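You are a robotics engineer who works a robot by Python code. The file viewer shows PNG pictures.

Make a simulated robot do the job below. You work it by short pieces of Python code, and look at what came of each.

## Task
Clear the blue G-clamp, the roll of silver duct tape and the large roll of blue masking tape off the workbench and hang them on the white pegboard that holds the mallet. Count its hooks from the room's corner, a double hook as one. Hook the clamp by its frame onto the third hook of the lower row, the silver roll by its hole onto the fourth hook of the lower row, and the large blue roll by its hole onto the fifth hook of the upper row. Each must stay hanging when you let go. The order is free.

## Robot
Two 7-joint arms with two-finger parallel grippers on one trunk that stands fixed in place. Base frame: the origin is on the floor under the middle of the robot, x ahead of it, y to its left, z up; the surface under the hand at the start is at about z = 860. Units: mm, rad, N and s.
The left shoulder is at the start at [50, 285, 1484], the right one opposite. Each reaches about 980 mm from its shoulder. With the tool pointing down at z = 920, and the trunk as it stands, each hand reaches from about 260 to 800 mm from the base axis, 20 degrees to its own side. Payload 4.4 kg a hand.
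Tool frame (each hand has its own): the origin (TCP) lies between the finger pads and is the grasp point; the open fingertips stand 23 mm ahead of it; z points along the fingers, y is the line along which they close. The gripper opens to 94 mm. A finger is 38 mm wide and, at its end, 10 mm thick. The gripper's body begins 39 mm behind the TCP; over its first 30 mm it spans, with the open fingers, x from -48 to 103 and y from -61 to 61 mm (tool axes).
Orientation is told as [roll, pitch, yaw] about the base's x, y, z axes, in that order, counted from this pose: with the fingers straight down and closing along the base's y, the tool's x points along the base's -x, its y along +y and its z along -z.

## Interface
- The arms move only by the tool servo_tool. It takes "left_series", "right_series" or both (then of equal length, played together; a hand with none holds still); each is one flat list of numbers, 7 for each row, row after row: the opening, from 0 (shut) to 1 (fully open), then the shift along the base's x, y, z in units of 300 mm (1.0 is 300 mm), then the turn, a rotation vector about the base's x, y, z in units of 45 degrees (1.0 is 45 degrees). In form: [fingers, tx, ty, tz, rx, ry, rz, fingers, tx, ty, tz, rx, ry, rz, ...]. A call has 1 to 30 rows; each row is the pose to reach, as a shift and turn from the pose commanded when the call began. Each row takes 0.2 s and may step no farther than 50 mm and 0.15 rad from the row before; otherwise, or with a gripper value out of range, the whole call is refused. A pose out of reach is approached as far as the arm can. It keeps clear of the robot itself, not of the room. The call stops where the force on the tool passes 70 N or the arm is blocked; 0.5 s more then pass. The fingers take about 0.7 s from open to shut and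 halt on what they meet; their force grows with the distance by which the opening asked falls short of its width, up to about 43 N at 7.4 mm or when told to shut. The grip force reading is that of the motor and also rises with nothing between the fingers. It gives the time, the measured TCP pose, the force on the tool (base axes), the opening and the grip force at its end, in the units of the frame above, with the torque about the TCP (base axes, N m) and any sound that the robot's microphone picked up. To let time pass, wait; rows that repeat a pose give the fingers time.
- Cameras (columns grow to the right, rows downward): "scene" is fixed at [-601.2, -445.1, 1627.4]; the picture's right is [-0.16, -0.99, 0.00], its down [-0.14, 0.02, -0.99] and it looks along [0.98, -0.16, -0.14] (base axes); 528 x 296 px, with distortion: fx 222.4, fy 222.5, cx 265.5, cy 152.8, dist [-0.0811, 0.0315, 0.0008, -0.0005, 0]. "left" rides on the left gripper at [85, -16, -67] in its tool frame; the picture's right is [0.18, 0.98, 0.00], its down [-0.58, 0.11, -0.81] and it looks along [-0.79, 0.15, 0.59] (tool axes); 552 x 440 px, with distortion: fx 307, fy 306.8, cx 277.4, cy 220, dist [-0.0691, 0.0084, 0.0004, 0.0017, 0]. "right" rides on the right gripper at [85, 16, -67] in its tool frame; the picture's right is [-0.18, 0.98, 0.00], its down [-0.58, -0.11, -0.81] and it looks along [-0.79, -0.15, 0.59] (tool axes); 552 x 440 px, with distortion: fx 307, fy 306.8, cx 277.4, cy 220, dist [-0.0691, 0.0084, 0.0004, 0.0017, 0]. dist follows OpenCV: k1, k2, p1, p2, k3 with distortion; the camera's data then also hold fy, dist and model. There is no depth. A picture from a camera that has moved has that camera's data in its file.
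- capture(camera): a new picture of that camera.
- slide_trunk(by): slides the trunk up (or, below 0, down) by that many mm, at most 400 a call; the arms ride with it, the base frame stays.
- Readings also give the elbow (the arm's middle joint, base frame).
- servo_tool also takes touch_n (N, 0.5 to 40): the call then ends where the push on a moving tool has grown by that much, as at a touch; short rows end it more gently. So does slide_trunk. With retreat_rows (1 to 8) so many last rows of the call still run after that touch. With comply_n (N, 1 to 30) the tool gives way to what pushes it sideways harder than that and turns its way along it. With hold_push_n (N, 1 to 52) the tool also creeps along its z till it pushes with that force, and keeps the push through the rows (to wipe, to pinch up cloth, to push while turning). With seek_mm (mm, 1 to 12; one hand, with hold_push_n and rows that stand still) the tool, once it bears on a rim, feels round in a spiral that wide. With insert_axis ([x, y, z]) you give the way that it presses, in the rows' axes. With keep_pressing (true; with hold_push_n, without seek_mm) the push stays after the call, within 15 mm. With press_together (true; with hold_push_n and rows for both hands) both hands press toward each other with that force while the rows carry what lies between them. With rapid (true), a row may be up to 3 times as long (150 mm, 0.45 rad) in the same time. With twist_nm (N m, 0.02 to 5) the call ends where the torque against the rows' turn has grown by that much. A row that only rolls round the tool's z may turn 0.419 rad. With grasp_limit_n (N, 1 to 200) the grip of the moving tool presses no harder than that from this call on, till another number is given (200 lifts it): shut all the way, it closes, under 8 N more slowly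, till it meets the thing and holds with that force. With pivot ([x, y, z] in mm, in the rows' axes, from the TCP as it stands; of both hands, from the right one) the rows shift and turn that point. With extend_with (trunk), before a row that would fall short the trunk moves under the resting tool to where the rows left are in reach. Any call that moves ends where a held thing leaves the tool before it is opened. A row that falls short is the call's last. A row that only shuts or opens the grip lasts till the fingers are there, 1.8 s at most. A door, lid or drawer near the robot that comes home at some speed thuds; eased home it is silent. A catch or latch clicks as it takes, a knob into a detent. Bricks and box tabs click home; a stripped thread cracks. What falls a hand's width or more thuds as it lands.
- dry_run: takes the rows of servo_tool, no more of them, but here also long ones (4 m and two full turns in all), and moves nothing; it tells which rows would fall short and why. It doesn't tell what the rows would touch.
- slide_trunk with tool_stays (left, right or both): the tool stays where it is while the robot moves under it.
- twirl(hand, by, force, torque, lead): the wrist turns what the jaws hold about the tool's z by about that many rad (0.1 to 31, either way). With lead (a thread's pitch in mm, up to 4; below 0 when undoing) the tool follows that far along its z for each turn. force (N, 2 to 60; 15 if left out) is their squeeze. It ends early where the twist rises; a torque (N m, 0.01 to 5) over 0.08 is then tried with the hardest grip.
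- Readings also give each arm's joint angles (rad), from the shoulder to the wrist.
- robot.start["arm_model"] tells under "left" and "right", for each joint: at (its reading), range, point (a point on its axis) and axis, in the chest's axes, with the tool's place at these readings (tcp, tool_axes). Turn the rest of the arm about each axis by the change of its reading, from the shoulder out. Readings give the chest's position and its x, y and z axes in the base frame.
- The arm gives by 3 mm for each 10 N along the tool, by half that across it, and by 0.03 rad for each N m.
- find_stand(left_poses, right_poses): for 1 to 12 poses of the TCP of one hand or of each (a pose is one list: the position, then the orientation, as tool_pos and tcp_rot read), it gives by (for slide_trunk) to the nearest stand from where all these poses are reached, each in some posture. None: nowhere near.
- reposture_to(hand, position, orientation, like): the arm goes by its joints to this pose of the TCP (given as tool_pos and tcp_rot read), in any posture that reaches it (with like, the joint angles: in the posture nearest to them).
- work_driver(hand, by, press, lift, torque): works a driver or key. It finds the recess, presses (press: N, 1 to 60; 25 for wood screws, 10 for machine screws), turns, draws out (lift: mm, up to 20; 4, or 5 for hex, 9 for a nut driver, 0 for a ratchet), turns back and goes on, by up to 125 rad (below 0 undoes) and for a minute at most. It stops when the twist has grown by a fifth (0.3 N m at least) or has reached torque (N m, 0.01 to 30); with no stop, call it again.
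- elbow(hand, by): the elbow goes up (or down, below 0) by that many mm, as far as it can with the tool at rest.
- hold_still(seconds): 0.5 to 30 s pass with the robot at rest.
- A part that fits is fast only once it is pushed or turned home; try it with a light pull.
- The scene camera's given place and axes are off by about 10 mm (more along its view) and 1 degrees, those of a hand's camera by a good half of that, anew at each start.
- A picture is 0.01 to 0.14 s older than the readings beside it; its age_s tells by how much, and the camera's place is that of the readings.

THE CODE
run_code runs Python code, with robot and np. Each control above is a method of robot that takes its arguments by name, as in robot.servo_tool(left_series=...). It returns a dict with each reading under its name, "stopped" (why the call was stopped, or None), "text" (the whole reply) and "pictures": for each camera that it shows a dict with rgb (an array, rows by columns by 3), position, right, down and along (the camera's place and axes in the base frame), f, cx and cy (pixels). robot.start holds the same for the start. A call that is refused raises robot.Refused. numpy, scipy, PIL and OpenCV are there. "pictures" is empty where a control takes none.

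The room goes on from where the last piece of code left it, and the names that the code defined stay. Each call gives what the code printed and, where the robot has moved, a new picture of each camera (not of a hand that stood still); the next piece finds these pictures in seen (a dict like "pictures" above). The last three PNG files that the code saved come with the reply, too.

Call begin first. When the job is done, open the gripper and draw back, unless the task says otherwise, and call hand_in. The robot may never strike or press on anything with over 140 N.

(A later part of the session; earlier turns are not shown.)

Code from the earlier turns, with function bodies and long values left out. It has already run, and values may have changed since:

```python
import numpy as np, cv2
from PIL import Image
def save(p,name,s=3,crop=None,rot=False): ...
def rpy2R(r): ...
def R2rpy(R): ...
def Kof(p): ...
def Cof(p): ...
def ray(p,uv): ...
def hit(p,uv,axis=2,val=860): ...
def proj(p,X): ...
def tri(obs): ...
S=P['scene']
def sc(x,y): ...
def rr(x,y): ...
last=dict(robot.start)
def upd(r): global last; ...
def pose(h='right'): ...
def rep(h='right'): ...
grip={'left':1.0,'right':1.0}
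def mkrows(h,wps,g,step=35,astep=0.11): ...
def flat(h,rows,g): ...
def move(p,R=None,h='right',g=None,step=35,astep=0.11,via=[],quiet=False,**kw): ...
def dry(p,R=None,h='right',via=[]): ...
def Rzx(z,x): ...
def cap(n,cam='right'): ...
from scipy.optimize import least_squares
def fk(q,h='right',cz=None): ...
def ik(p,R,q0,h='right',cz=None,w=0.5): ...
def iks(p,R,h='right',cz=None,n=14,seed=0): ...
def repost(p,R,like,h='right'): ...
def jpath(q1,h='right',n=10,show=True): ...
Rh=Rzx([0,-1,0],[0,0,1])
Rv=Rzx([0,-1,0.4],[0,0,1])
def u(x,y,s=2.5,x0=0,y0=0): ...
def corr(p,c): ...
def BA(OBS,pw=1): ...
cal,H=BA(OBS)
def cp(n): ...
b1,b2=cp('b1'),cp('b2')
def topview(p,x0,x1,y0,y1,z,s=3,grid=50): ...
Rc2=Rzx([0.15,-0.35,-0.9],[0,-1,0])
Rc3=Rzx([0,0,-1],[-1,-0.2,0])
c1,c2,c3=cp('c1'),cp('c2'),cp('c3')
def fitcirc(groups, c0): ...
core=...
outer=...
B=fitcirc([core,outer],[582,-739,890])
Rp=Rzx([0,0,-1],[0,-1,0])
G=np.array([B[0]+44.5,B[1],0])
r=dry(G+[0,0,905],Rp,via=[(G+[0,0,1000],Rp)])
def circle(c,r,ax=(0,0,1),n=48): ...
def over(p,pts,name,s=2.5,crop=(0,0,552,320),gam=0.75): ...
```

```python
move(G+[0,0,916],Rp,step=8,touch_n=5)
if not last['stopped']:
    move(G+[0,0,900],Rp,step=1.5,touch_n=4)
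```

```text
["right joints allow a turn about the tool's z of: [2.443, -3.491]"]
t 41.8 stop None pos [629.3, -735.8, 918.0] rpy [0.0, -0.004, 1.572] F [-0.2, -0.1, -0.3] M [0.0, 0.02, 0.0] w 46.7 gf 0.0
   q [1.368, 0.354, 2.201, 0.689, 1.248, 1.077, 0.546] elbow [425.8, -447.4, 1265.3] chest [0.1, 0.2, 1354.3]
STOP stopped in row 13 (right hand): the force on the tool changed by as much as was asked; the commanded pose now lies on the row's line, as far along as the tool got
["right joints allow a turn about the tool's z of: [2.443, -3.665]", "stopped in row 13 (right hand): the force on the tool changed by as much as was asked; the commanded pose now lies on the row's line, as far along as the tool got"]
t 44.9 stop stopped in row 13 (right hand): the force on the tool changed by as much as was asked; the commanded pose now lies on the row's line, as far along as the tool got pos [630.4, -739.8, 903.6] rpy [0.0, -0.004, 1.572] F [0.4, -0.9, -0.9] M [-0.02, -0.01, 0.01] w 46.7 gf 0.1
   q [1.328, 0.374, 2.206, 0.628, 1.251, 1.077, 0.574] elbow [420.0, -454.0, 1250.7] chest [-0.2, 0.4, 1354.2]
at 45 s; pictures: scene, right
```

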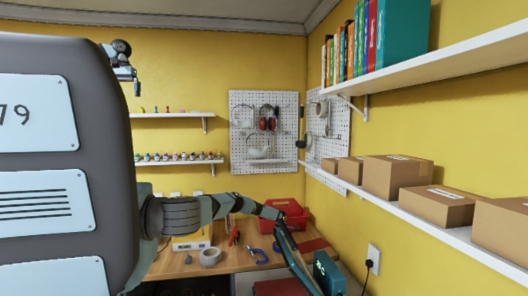

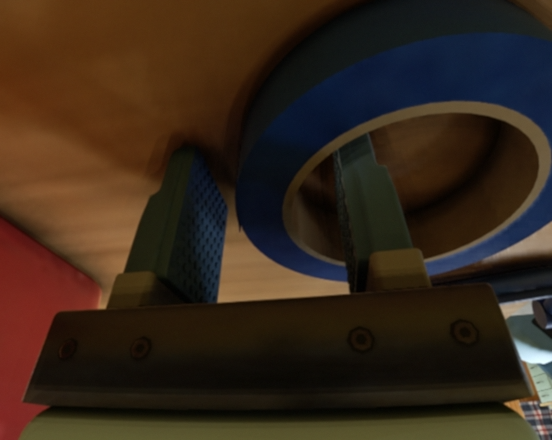

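```python
def fingers(g,h='right',n=1,**kw):
    grip[h]=g
    r=upd(robot.servo_tool(**{h+'_series':[float(g),0,0,0,0,0,0]*n},**kw));rep(h);return r
def still(s=1.0,h='right'):
    upd(robot.hold_still(seconds=s));print('still F',last[h+'_contact_force'],'M',last[h+'_moment'],'pos',last[h+'_tool_pos'],'w',last[h+'_gripper_width'])
move(G+[0,0,907],Rp,step=4)
still()
fingers(0,n=3,grasp_limit_n=35)
move(G+[0,0,940],Rp,step=10)
move(G+[0,0,1010],Rp,step=25)
still()
p=cap('h1');
def totool(X):
    p,R=pose();return (np.array(X)-p)@R
def tobase(X):
    p,R=pose();return np.array(X)@R.T+p
cb=np.array([0,44.5,0.]);over(cp('h1'),tobase(np.r_[circle(cb,41.1),circle(cb,56)]),'a.png')
```

```text
["right joints allow a turn about the tool's z of: [2.443, -3.665]"]
t 45.5 stop None pos [629.9, -735.3, 906.3] rpy [-0.01, 0.004, 1.573] F [0.6, 0.0, -0.9] M [0.0, 0.01, 0.01] w 46.7 gf 0.1
   q [1.347, 0.354, 2.206, 0.674, 1.257, 1.056, 0.553] elbow [427.4, -445.1, 1256.3] chest [-0.2, 0.4, 1354.3]
still F [1.1, 0.2, 0.0] M [-0.01, 0.02, 0.01] pos [630.0, -735.3, 906.1] w 46.7
t 48.0 stop None pos [629.9, -735.4, 906.1] rpy [-0.007, 0.007, 1.574] F [-0.2, 0.8, 0.1] M [0.01, 0.03, 0.0] w 21.1 gf 34.1
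   q [1.346, 0.356, 2.206, 0.67, 1.257, 1.058, 0.553] elbow [427.4, -445.1, 1256.3] chest [-0.1, 0.3, 1354.3]
["right joints allow a turn about the tool's z of: [2.443, -3.491]"]
t 49.2 stop None pos [630.4, -738.3, 941.0] rpy [0.005, 0.002, 1.565] F [0.2, -0.1, 0.1] M [-0.04, -0.01, 0.0] w 21.0 gf 33.9
   q [1.412, 0.333, 2.176, 0.74, 1.241, 1.093, 0.539] elbow [434.7, -439.8, 1280.7] chest [-0.1, 0.5, 1354.3]
["right joints allow a turn about the tool's z of: [2.443, -3.491]"]
t 50.2 stop None pos [630.3, -735.5, 1008.5] rpy [-0.002, -0.007, 1.569] F [-0.4, -0.3, -1.3] M [-0.02, -0.07, -0.02] w 21.0 gf 33.8
   q [1.545, 0.288, 2.131, 0.881, 1.223, 1.141, 0.469] elbow [446.9, -421.2, 1333.2] chest [-0.3, 0.4, 1354.2]
still F [0.0, 0.8, -1.3] M [0.0, -0.06, 0.02] pos [631.6, -735.6, 1009.2] w 21.0
at 51 s; pictures: scene, right, a.png
```

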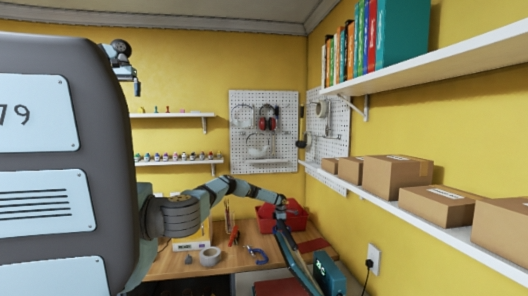

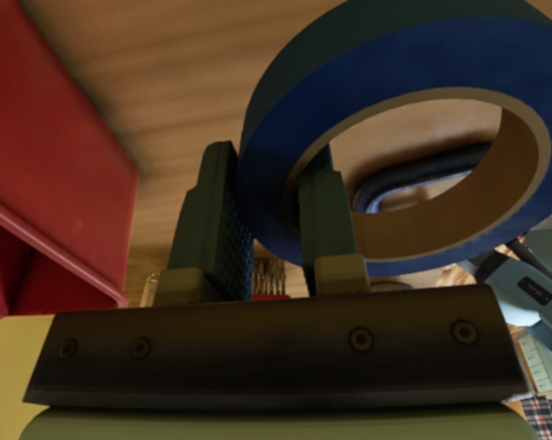

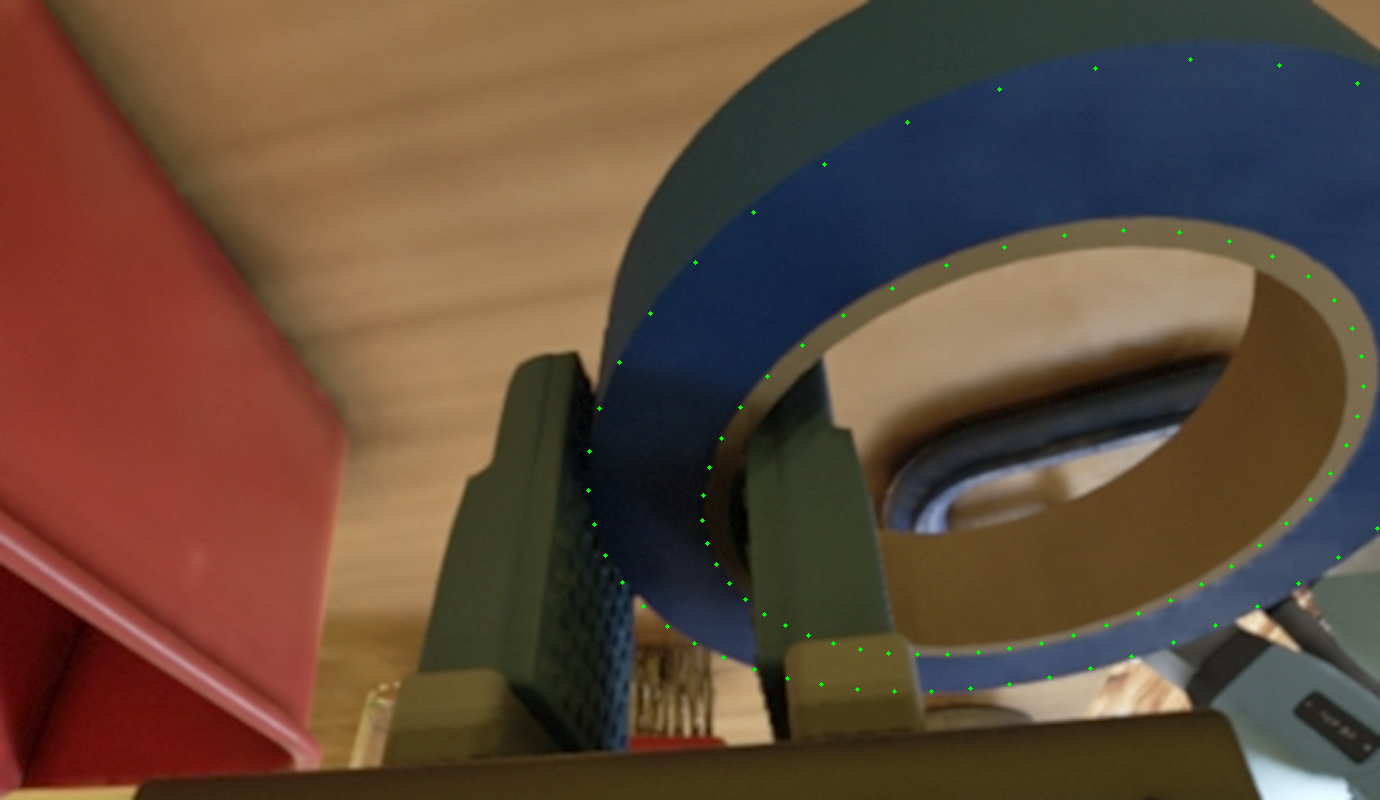

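```python
move([600,-720,1300],Rp)
upd(robot.slide_trunk(by=128));rep()
r=dry([532,-860,1761],Rh,via=[([560,-790,1650],Rh)])
if 'every row' in r['text']:
    move([532,-860,1761],Rh,via=[([560,-790,1650],Rh)],astep=0.09,step=30)
    still()
    p=cap('h2');over(cp('h2'),np.array([H['U5tip'],H['U5bend'],H['U5root'],H['U4tip']]),'a.png')
```

```text
["right joints allow a turn about the tool's z of: [2.618, -3.665]"]
t 54.2 stop None pos [598.4, -721.8, 1299.2] rpy [-0.005, 0.001, 1.571] F [0.4, -0.1, -0.2] M [-0.01, -0.04, -0.03] w 21.0 gf 34.0
   q [1.986, 0.138, 1.902, 1.154, 1.035, 1.408, 0.393] elbow [430.0, -361.8, 1515.1] chest [0.2, 0.1, 1354.1]
t 56.3 stop None pos [600.0, -721.6, 1427.6] rpy [-0.005, 0.001, 1.571] F [1.4, -0.2, -1.8] M [0.0, -0.05, -0.01] w 21.0 gf 34.0
   q [1.986, 0.138, 1.904, 1.155, 1.033, 1.405, 0.393] elbow [427.8, -363.7, 1643.5] chest [0.4, -0.4, 1484.0]
every row is in reach
["right joints allow a turn about the tool's z of: [2.793, -4.712]"]
t 61.5 stop None pos [532.9, -859.9, 1761.2] rpy [1.9, 1.562, -2.816] F [-0.3, 0.6, -1.1] M [0.02, -0.05, -0.02] w 21.0 gf 33.6
   q [1.868, 0.079, 1.241, 1.227, 0.918, 0.414, 0.419] elbow [447.8, -336.0, 1610.2] chest [-0.0, 0.3, 1481.5]
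still F [0.5, -0.6, -0.6] M [0.02, -0.06, 0.0] pos [531.7, -861.4, 1761.9] w 21.0
at 63 s; pictures: scene, right, left, a.png
```

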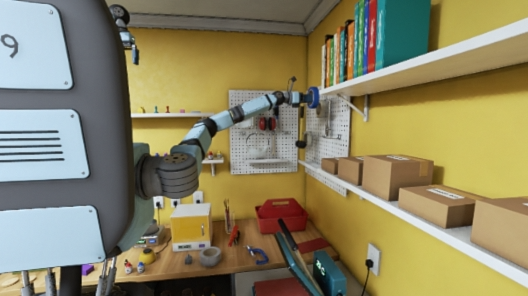

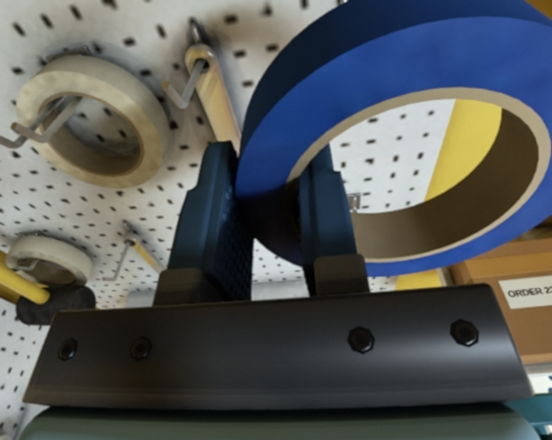

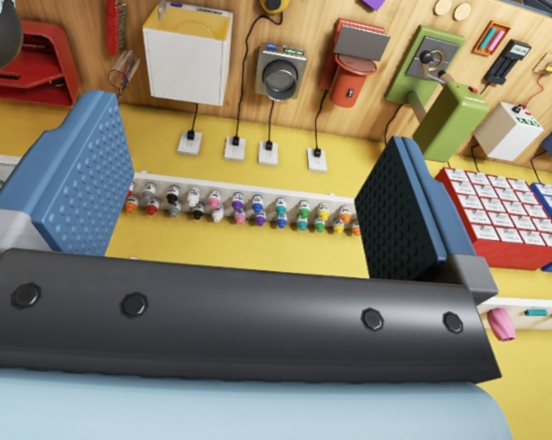

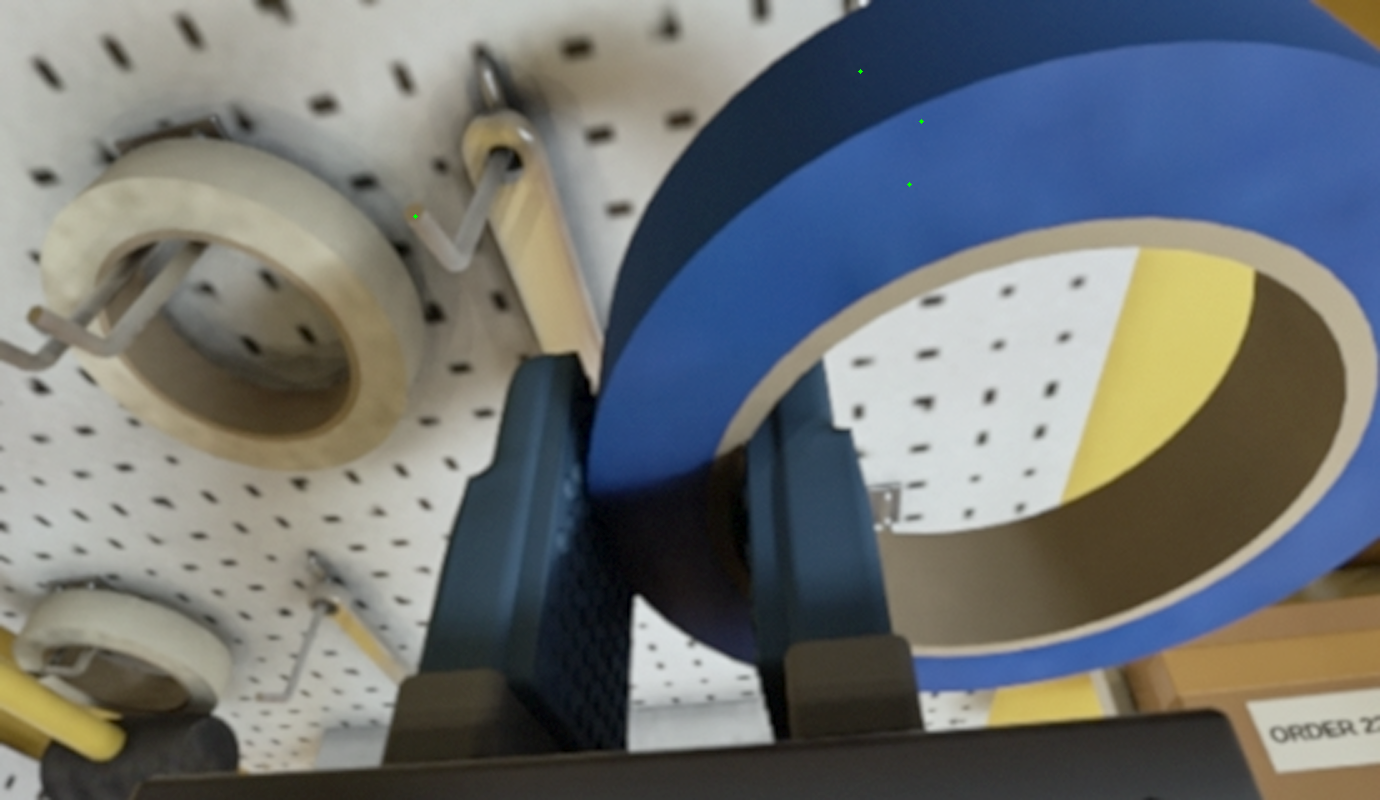

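```python
move([532,-905,1761],Rh,step=15)
move([532,-935,1761],Rh,step=5,touch_n=4)
p=cap('h3');over(cp('h3'),np.array([H['U5tip'],H['U5bend'],H['U5root'],H['U4tip']]),'a.png')
```

```text
["right joints allow a turn about the tool's z of: [2.618, -4.712]"]
t 64.0 stop None pos [531.9, -903.4, 1759.4] rpy [-2.055, 1.568, -0.479] F [-0.1, 0.1, -0.5] M [-0.01, -0.03, -0.03] w 21.0 gf 33.9
   q [1.873, 0.188, 1.23, 1.105, 0.925, 0.421, 0.457] elbow [440.1, -384.2, 1610.3] chest [0.4, 0.0, 1481.7]
["right joints allow a turn about the tool's z of: [2.618, -4.538]"]
t 65.9 stop None pos [532.7, -935.9, 1760.5] rpy [1.543, 1.564, 3.11] F [0.4, -0.7, 0.1] M [-0.03, -0.03, 0.0] w 21.0 gf 34.0
   q [1.869, 0.281, 1.196, 0.984, 0.916, 0.457, 0.511] elbow [429.7, -417.9, 1606.1] chest [0.4, -0.1, 1481.7]
at 66 s; pictures: scene, right, a.png
```

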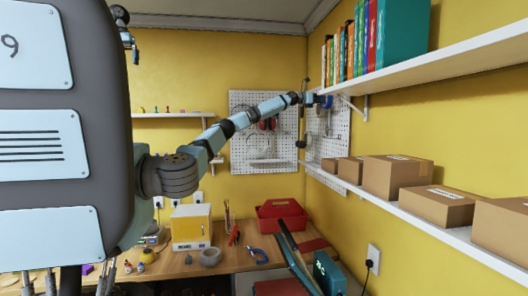

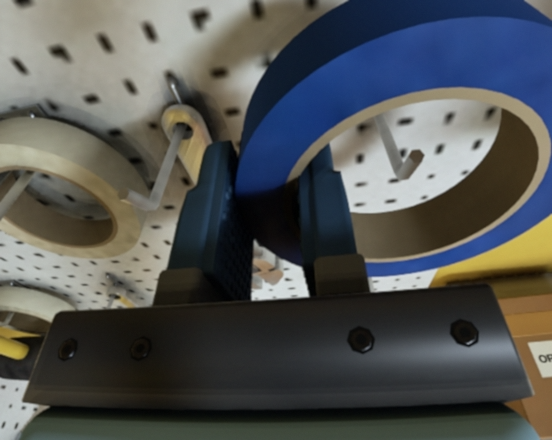

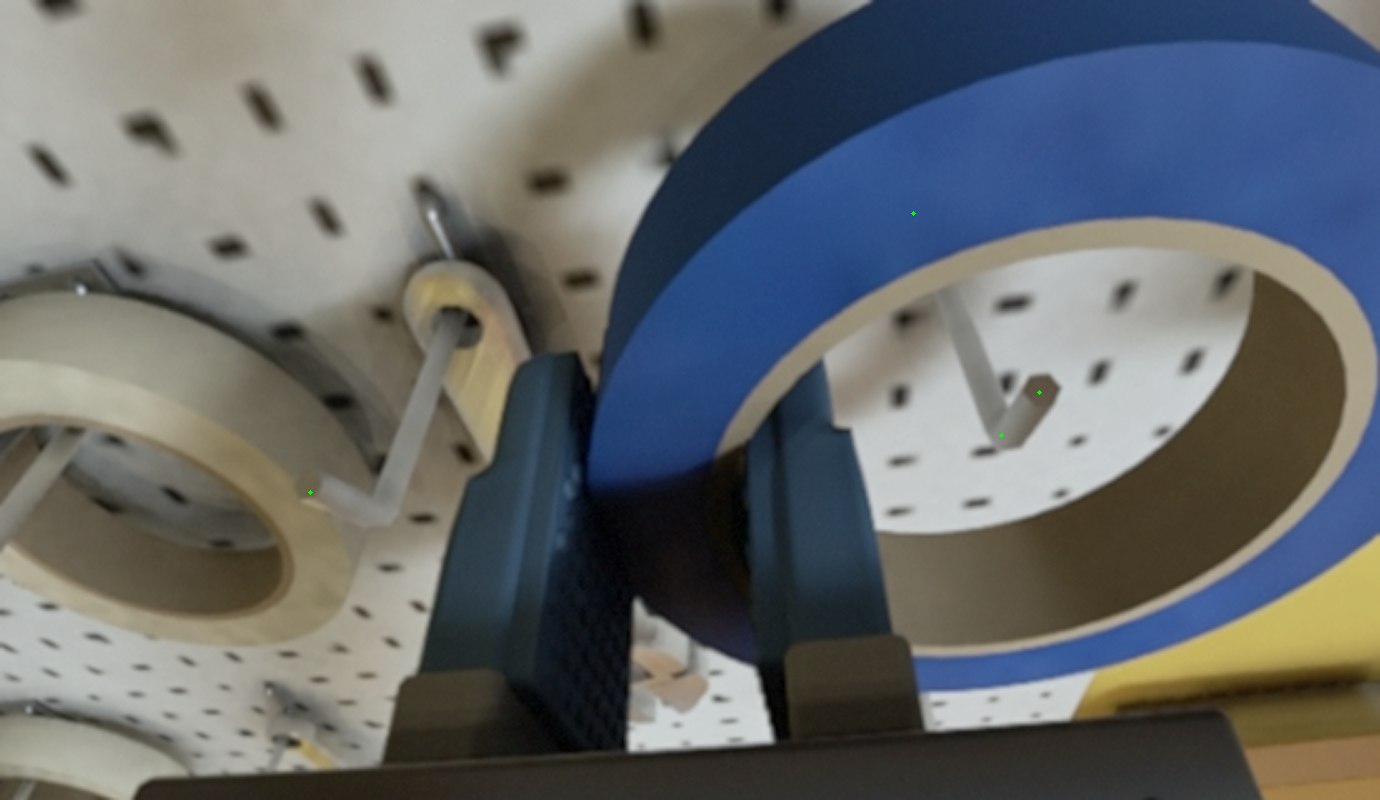

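```python
move([531,-969,1761],Rh,step=4,touch_n=4)
if not last['stopped']:
    move([528.5,-969,1727],Rh,step=4,touch_n=4)
if not last['stopped']:
    still()
    move([528.5,-969,1711],Rh,step=1.2,touch_n=2.5)
    still()
p=cap('h4');over(cp('h4'),np.array([H['U5tip'],H['U5bend'],H['U5root'],H['U4tip']]),'a.png')
```

```text
["right joints allow a turn about the tool's z of: [2.443, -4.538]"]
t 68.2 stop None pos [530.4, -968.8, 1762.6] rpy [-1.544, 1.565, 0.025] F [0.0, 0.1, -0.9] M [0.03, -0.07, -0.04] w 21.0 gf 34.2
   q [1.88, 0.377, 1.169, 0.859, 0.915, 0.476, 0.565] elbow [413.4, -454.2, 1607.1] chest [0.4, 0.0, 1481.7]
["right joints allow a turn about the tool's z of: [2.618, -4.712]"]
t 70.5 stop None pos [528.1, -968.2, 1727.0] rpy [0.966, 1.568, 2.536] F [0.3, -0.5, -0.9] M [-0.03, -0.05, -0.04] w 21.0 gf 33.5
   q [1.829, 0.347, 1.215, 0.941, 0.935, 0.422, 0.545] elbow [423.8, -444.1, 1587.6] chest [0.4, 0.0, 1481.7]
still F [0.1, 0.3, -0.6] M [0.03, -0.06, -0.02] pos [528.1, -968.1, 1726.9] w 21.0
STOP stopped in row 10 (right hand): the force on the tool changed by as much as was asked; the commanded pose now lies on the row's line, as far along as the tool got
["right joints allow a turn about the tool's z of: [2.618, -4.712]", "stopped in row 10 (right hand): the force on the tool changed by as much as was asked; the commanded pose now lies on the row's line, as far along as the tool got"]
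t 74.0 stop stopped in row 10 (right hand): the force on the tool changed by as much as was asked; the commanded pose now lies on the row's line, as far along as the tool got pos [529.6, -969.0, 1717.8] rpy [1.358, 1.565, 2.929] F [-0.1, -0.4, 0.0] M [0.04, -0.01, 0.03] w 21.0 gf 33.8
   q [1.813, 0.346, 1.222, 0.951, 0.939, 0.412, 0.548] elbow [424.8, -443.3, 1579.7] chest [0.3, 0.3, 1481.7]
still F [-0.2, -0.4, 0.2] M [0.0, 0.02, -0.05] pos [529.6, -968.9, 1717.8] w 21.0
at 75 s; pictures: scene, right, a.png
```

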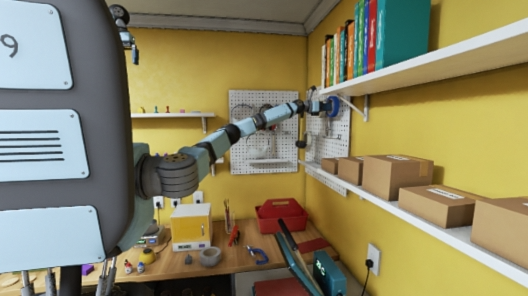

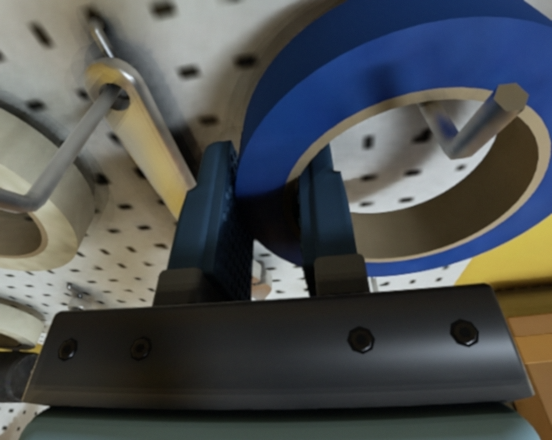

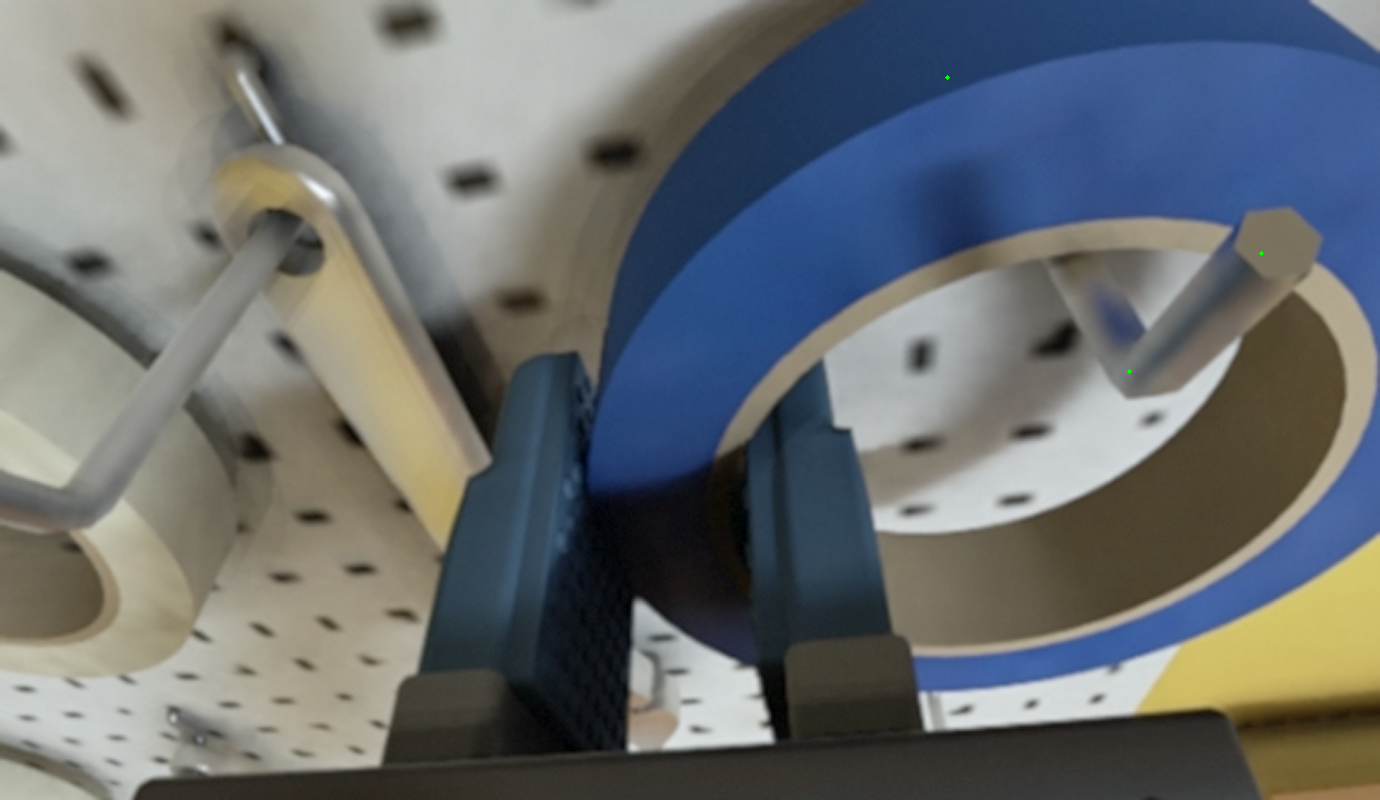

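```python
fingers(0.32,n=2)
fingers(0.45,n=3)
p0,_=pose()
move([p0[0],-925,p0[2]],Rh,step=5,touch_n=4)
if not last['stopped']:
    move([p0[0],-860,p0[2]],Rh,step=20)
    move([540,-790,1700],Rv,g=1.0)
    p=cap('h5');save(p,'a.png',2.5,(0,0,552,320))
```

```text
t 76.0 stop None pos [529.5, -968.9, 1717.8] rpy [-1.601, 1.567, -0.029] F [-0.1, 0.8, 0.7] M [0.0, -0.01, 0.0] w 30.1 gf 0.0
   q [1.812, 0.346, 1.22, 0.953, 0.942, 0.412, 0.557] elbow [424.8, -443.3, 1579.7] chest [0.3, 0.3, 1481.7]
t 77.0 stop None pos [529.6, -969.0, 1717.7] rpy [-1.585, 1.568, -0.015] F [0.2, 0.4, -0.2] M [0.03, 0.03, 0.0] w 42.1 gf 0.0
   q [1.812, 0.346, 1.22, 0.953, 0.942, 0.412, 0.557] elbow [424.8, -443.3, 1579.7] chest [0.3, 0.3, 1481.7]
["right joints allow a turn about the tool's z of: [2.618, -4.887]"]
t 79.2 stop None pos [529.7, -924.3, 1719.0] rpy [1.619, 1.568, -3.093] F [-0.1, 0.6, 0.0] M [-0.04, 0.03, 0.01] w 42.1 gf 0.2
   q [1.819, 0.22, 1.264, 1.115, 0.949, 0.372, 0.471] elbow [443.2, -392.7, 1587.4] chest [-0.8, 0.4, 1481.4]
["right joints allow a turn about the tool's z of: [2.793, -4.887]"]
t 80.6 stop None pos [527.4, -861.5, 1716.1] rpy [1.406, 1.565, 2.98] F [0.2, -0.2, -0.6] M [0.0, 0.01, -0.01] w 42.1 gf 0.0
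   q [1.82, 0.052, 1.293, 1.311, 0.955, 0.344, 0.407] elbow [458.0, -326.6, 1588.3] chest [-1.0, -0.1, 1481.4]
["right joints allow a turn about the tool's z of: [2.443, -5.585]"]
t 82.0 stop None pos [541.5, -789.1, 1700.5] rpy [-3.128, 1.192, -1.558] F [0.3, 1.3, 0.5] M [0.0, 0.01, -0.02] w 93.5 gf 0.1
   q [1.445, -0.003, 1.018, 1.506, 1.0, 0.211, 0.695] elbow [465.5, -298.6, 1437.1] chest [-1.1, 0.0, 1481.4]
at 82 s; pictures: scene, right, a.png
```

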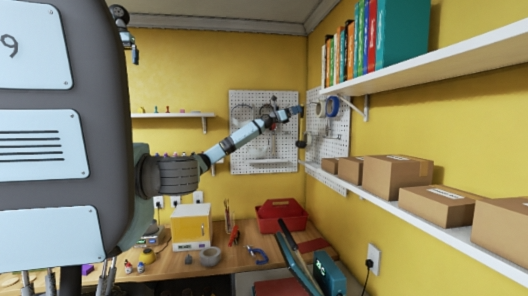

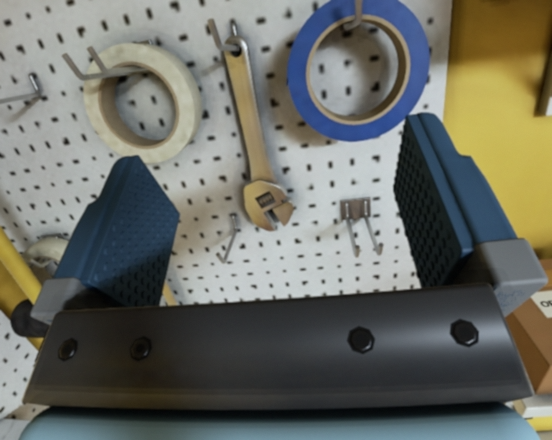

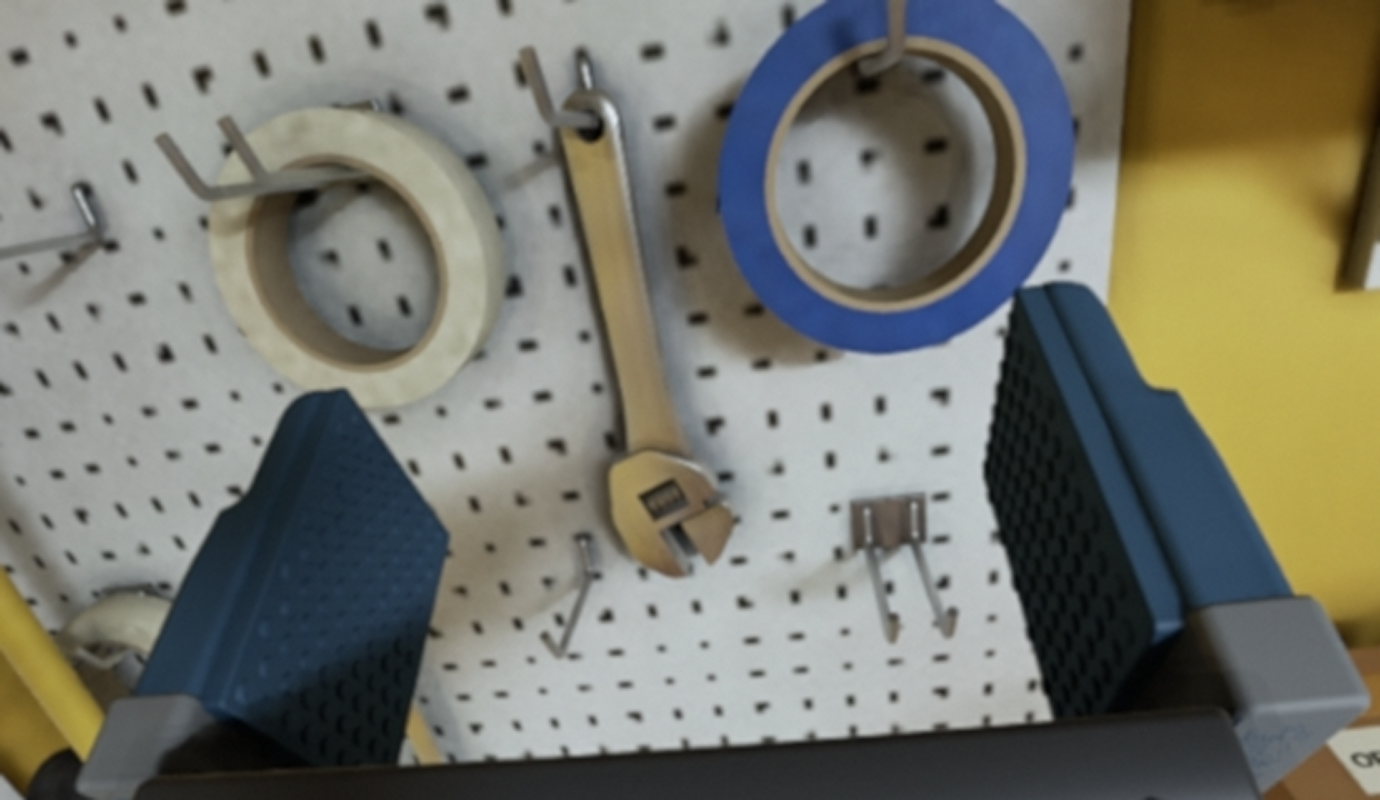

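```python
r=dry([580,-620,1400],Rp,via=[([570,-760,1600],Rh)])
if 'every row' in r['text']:
    move([580,-620,1400],Rp,via=[([570,-760,1600],Rh)])
    upd(robot.slide_trunk(by=-100));rep()
    Rs1=Rzx([0.15,-0.15,-0.9],[0,-1,0])
    r=dry([530,-440,1130],Rs1)
    if 'every row' in r['text']:
        move([530,-440,1130],Rs1)
        p=cap('s1');save(p,'a.png',2.5,(0,0,552,320))
```

```text
every row is in reach
["right joints allow a turn about the tool's z of: [2.618, -3.84]"]
t 86.3 stop None pos [580.3, -621.0, 1399.3] rpy [0.0, 0.005, 1.571] F [0.1, -0.1, 0.3] M [-0.03, 0.0, -0.01] w 93.5 gf 0.0
   q [1.976, -0.122, 1.901, 1.482, 1.134, 1.347, 0.326] elbow [436.7, -253.0, 1640.3] chest [0.8, -0.3, 1481.0]
t 88.0 stop None pos [580.2, -619.6, 1300.8] rpy [-0.002, 0.005, 1.571] F [0.3, 1.0, 0.7] M [-0.03, 0.03, -0.03] w 93.5 gf 0.1
   q [1.974, -0.122, 1.897, 1.484, 1.136, 1.349, 0.325] elbow [438.1, -254.0, 1539.5] chest [-0.4, -0.7, 1381.6]
every row is in reach
["right joints allow a turn about the tool's z of: [0.698, -3.142]"]
t 90.7 stop None pos [530.6, -441.5, 1128.6] rpy [-0.166, 0.157, 1.542] F [0.0, -0.5, 0.7] M [0.01, -0.01, 0.02] w 93.5 gf 0.0
   q [2.101, -0.36, 2.48, 1.986, 1.468, 0.581, 0.171] elbow [398.8, -147.7, 1569.9] chest [0.1, -1.0, 1381.4]
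at 91 s; pictures: scene, right, left, a.png
```

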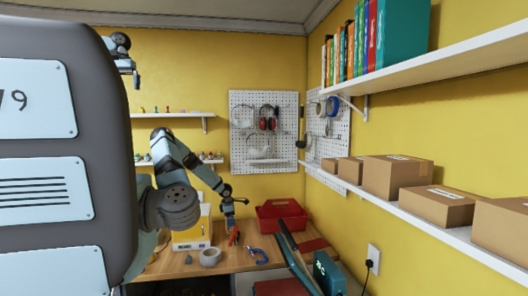

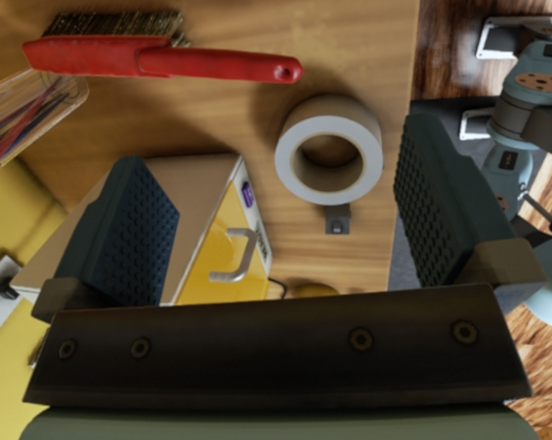

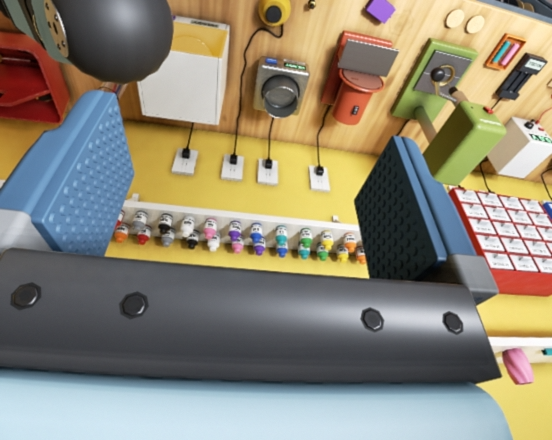

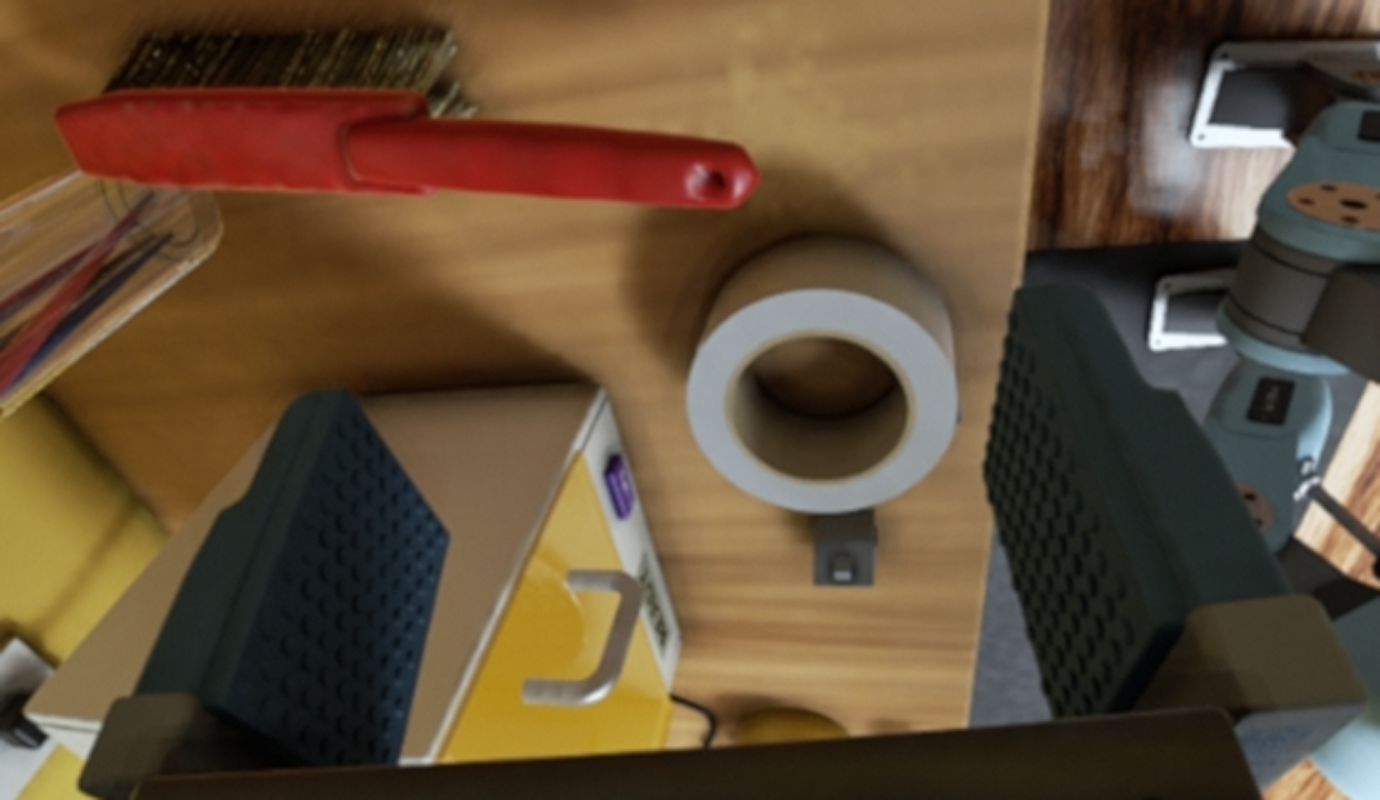

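```python
s1=cp('s1')
outer=[(s1,u(*a)) for a in [(687,400),(957,400),(822,289),(825,513),(727,322),(920,478)]]+[(b1,u(*a)) for a in [(544,686),(673,690),(608,630),(608,744)]]+[(b2,u(*a)) for a in [(22,365),(199,395),(95,309),(130,451)]]
inner=[(s1,u(*a)) for a in [(732,405),(909,405),(820,336),(822,481)]]+[(b1,u(*a)) for a in [(565,688),(647,690),(607,653),(607,727)]]
Sv=fitcirc([inner,outer],[541,-320,940])
for z in (878,880.5,883): print(z,[np.linalg.norm(hit(p,u(*a),2,z)[:2]-Sv[:2]).round(1) for p,a in [(s1,(825,237)),(s1,(826,417))]])
print('brush hole',tri([(b1,u(673,608)),(b2,u(190,285)),(s1,u(708,184))]))
print('brush neck',tri([(b1,u(575,470)),(b2,u(45,76)),(s1,u(347,150)),(c1,u(72,395))]))
print('oven corner bottom',hit(s1,u(603,385),2,880.5),'top',tri([(s1,u(432,760)),(S,sc(402,778))]))
print('oven handle',tri([(s1,u(598,692)),(S,sc(364,820))]),tri([(s1,u(632,585)),(S,sc(364,872))]))
print('grey',hit(s1,u(843,570),2,915))
for ang in (0,20,35):
    a=np.radians(ang);print(ang);_=iks([530,-360,945],Rzx([0,0,-1],[-np.cos(a),np.sin(a),0]),cz=1381,n=8)
```

```text
[ 535.51 -313.83  927.81   37.94   58.11] rms 1.235415391749707
878 [np.float64(58.1), np.float64(37.3)]
880.5 [np.float64(59.2), np.float64(35.4)]
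883 [np.float64(60.3), np.float64(33.6)]
brush hole (array([ 559.33, -428.61,  960.16]), [3.5, 3.6, 0.1])
brush neck (array([ 689.86, -451.68,  947.29]), [3.8, 1.8, 1.3, 1.0])
oven corner bottom [ 652.56 -304.24  880.5 ] top (array([ 637.09, -321.32, 1102.54]), [6.5, 6.5])
oven handle (array([ 611.15, -281.26, 1056.81]), [2.1, 2.1]) (array([ 613.22, -276.74,  995.19]), [0.6, 0.6])
grey [ 530.98 -200.9   915.  ]
0
  marg 0.74 [ 1.22  0.97 -1.8   1.75 -1.88  1.11 -2.27] elb [ 287. -621. 1290.]
  marg 0.70 [ 1.27  0.96 -1.86  1.75  1.28 -1.08  0.89] elb [ 293. -619. 1300.]
  marg 0.62 [ 0.77  0.95 -1.19  1.75 -2.06  1.36 -2.38] elb [ 236. -616. 1199.]
  marg 0.02 [ 0.27 -0.2   0.37  1.75  2.84  1.92  2.72] elb [ 179. -209.  988.]
  marg 0.02 [ 0.37 -0.38  0.58  1.75 -0.53 -1.83 -0.62] elb [ 207. -140. 1019.]
20
  marg 0.77 [ 1.19  0.97 -1.76  1.75 -1.89  1.13 -1.92] elb [ 284. -622. 1284.]
  marg 0.72 [ 1.25  0.96 -1.84  1.75  1.27 -1.09  1.23] elb [ 291. -620. 1297.]
  marg 0.63 [ 0.75  0.94 -1.16  1.75 -2.07  1.37 -2.04] elb [ 234. -615. 1195.]
  marg 0.08 [ 0.27 -0.19  0.36  1.75 -0.29 -1.92 -0.06] elb [ 177. -213.  987.]
  marg 0.02 [ 0.31 -0.28  0.45  1.75  2.74  1.89  2.98] elb [ 189. -179.  999.]
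  marg 0.02 [ 0.37 -0.38  0.58  1.75 -0.53 -1.83 -0.28] elb [ 207. -140. 1019.]
35
  marg 0.77 [ 1.17  0.97 -1.73  1.75 -1.9   1.14 -1.67] elb [ 282. -622. 1280.]
  marg 0.74 [ 1.24  0.96 -1.83  1.75  1.27 -1.1   1.49] elb [ 290. -620. 1294.]
  marg 0.62 [ 0.73  0.94 -1.14  1.75 -2.08  1.38 -1.78] elb [ 232. -614. 1191.]
  marg 0.23 [ 0.27  0.57 -0.36  1.75  0.63 -1.78  1.02] elb [ 163. -507. 1041.]
  marg 0.02 [ 0.37 -0.38  0.58  1.75 -0.53 -1.83 -0.01] elb [ 207. -140. 1019.]
at 91 s; pictures: none, as the robot has not moved
```

```python
q0=np.array(last['right_joint angles'])
def pickpose(angdeg,side=1):
    a=np.radians(angdeg);R=Rzx([0,0,-1],[np.cos(a),np.sin(a),0]);p=np.array([Sv[0],Sv[1],928])-side*45.5*R[:,1];return p,R
for cz in (1381,1484):
  for ang,side,q7 in ((-90,-1,.3),(90,1,-2.6),(70,1,-2.3),(180,1,1.8),(150,1,2.3),(135,1,2.6)):
    p,R=pickpose(ang,side);qq=q0.copy();qq[6]=q7
    q,e=ik(p,R,qq,cz=cz);print(cz,ang,side,p.round(),q,'e %.1f'%e,fk(q,cz=cz)[2][3].round())
```

```text
1381 -90 -1 [ 490. -314.  928.] [ 1.67 -0.38  2.55  1.76  1.66  0.71  0.19] e 50.4 [ 444. -140. 1405.]
1381 90 1 [ 490. -314.  928.] [ 1.67 -0.38  2.55  1.76  1.66  0.71 -2.95] e 50.5 [ 444. -140. 1405.]
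1381 70 1 [ 493. -298.  928.] [ 1.67 -0.38  2.55  1.74  1.64  0.73 -2.56] e 62.6 [ 444. -140. 1402.]
1381 180 1 [ 536. -359.  928.] [ 1.69 -0.38  2.55  1.7   1.56  0.64  1.89] e 0.7 [ 443. -140. 1412.]
1381 150 1 [ 513. -353.  928.] [ 1.69 -0.38  2.55  1.75  1.63  0.66  2.33] e 12.0 [ 443. -140. 1410.]
1381 135 1 [ 503. -346.  928.] [ 1.68 -0.38  2.55  1.76  1.65  0.67  2.56] e 20.4 [ 443. -140. 1409.]
1484 -90 -1 [ 490. -314.  928.] [ 1.46 -0.38  2.55  1.58  1.77  0.61  0.22] e 27.7 [ 440. -140. 1423.]
1484 90 1 [ 490. -314.  928.] [ 1.46 -0.38  2.55  1.58  1.77  0.61 -2.93] e 27.7 [ 440. -140. 1423.]
1484 70 1 [ 493. -298.  928.] [ 1.45 -0.38  2.55  1.55  1.73  0.62 -2.53] e 38.9 [ 439. -140. 1420.]
1484 180 1 [ 536. -359.  928.] [ 1.47 -0.32  2.55  1.49  1.62  0.56  1.9 ] e 0.0 [ 449. -164. 1429.]
1484 150 1 [ 513. -353.  928.] [ 1.47 -0.35  2.55  1.56  1.72  0.57  2.33] e 0.0 [ 445. -151. 1429.]
1484 135 1 [ 503. -346.  928.] [ 1.47 -0.38  2.55  1.59  1.77  0.57  2.56] e 0.0 [ 441. -142. 1429.]
at 91 s; pictures: none, as the robot has not moved
```

```python
upd(robot.slide_trunk(by=100));rep()
Gs,Rs=pickpose(145,1);print(Gs)
via=[([520,-440,1120],Rzx([0,0,-1],[-1,-0.3,0])),([Gs[0],Gs[1]-20,1020],Rs),(Gs+[0,0,50],Rs)]
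r=dry(Gs,Rs,via=via)
```

```text
t 92.5 stop None pos [530.1, -441.0, 1229.6] rpy [-0.165, 0.155, 1.542] F [0.1, 0.3, -0.7] M [0.01, 0.01, -0.03] w 93.5 gf 0.0
   q [2.103, -0.354, 2.484, 1.986, 1.464, 0.579, 0.171] elbow [400.2, -154.4, 1671.0] chest [0.2, 0.2, 1482.1]
[ 509.42 -351.1   928.  ]
every row is in reach
at 93 s; pictures: scene, right, left
```

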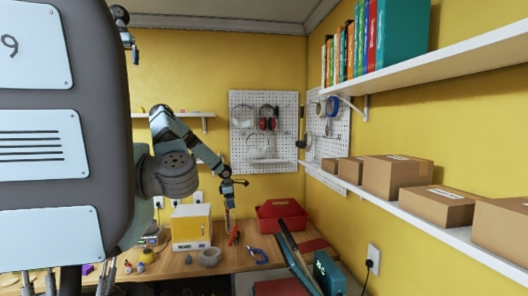

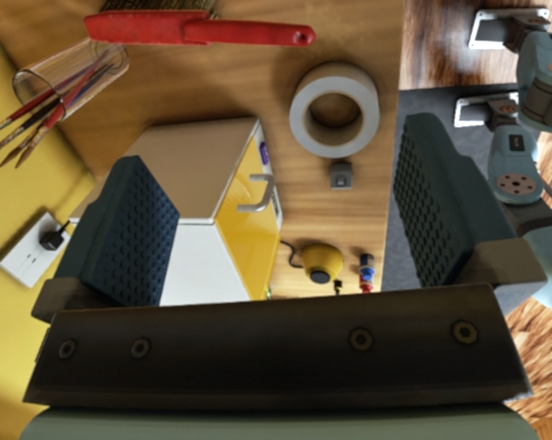

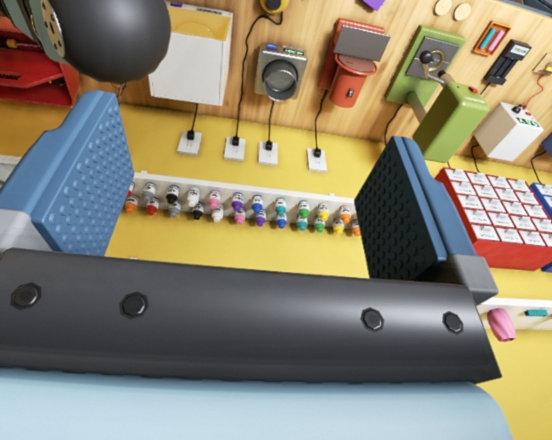

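```python
move(via[1][0],Rs,via=via[:1],g=0.54)
move(Gs+[0,0,55],Rs,step=15)
p=cap('s2');over(cp('s2'),np.r_[circle(Sv[:3],Sv[3]),circle(Sv[:3],Sv[4]),[[559.3,-428.6,960]]],'a.png')
```

```text
["right joints allow a turn about the tool's z of: [0.524, -5.236]"]
t 97.1 stop None pos [509.0, -369.2, 1020.0] rpy [0.003, 0.0, -0.613] F [-0.8, -1.0, 0.6] M [0.04, -0.03, -0.01] w 50.5 gf 0.1
   q [1.684, -0.353, 2.569, 1.756, 1.651, 0.611, 2.367] elbow [446.5, -150.0, 1512.6] chest [-0.1, 1.4, 1483.5]
["right joints allow a turn about the tool's z of: [0.524, -5.411]"]
t 98.0 stop None pos [509.3, -353.3, 984.5] rpy [0.001, -0.001, -0.611] F [-0.1, -0.5, 0.3] M [0.0, -0.01, 0.02] w 50.5 gf 0.2
   q [1.607, -0.38, 2.564, 1.698, 1.7, 0.597, 2.384] elbow [445.3, -139.1, 1482.3] chest [-1.1, 0.1, 1481.1]
at 98 s; pictures: scene, right, a.png
```

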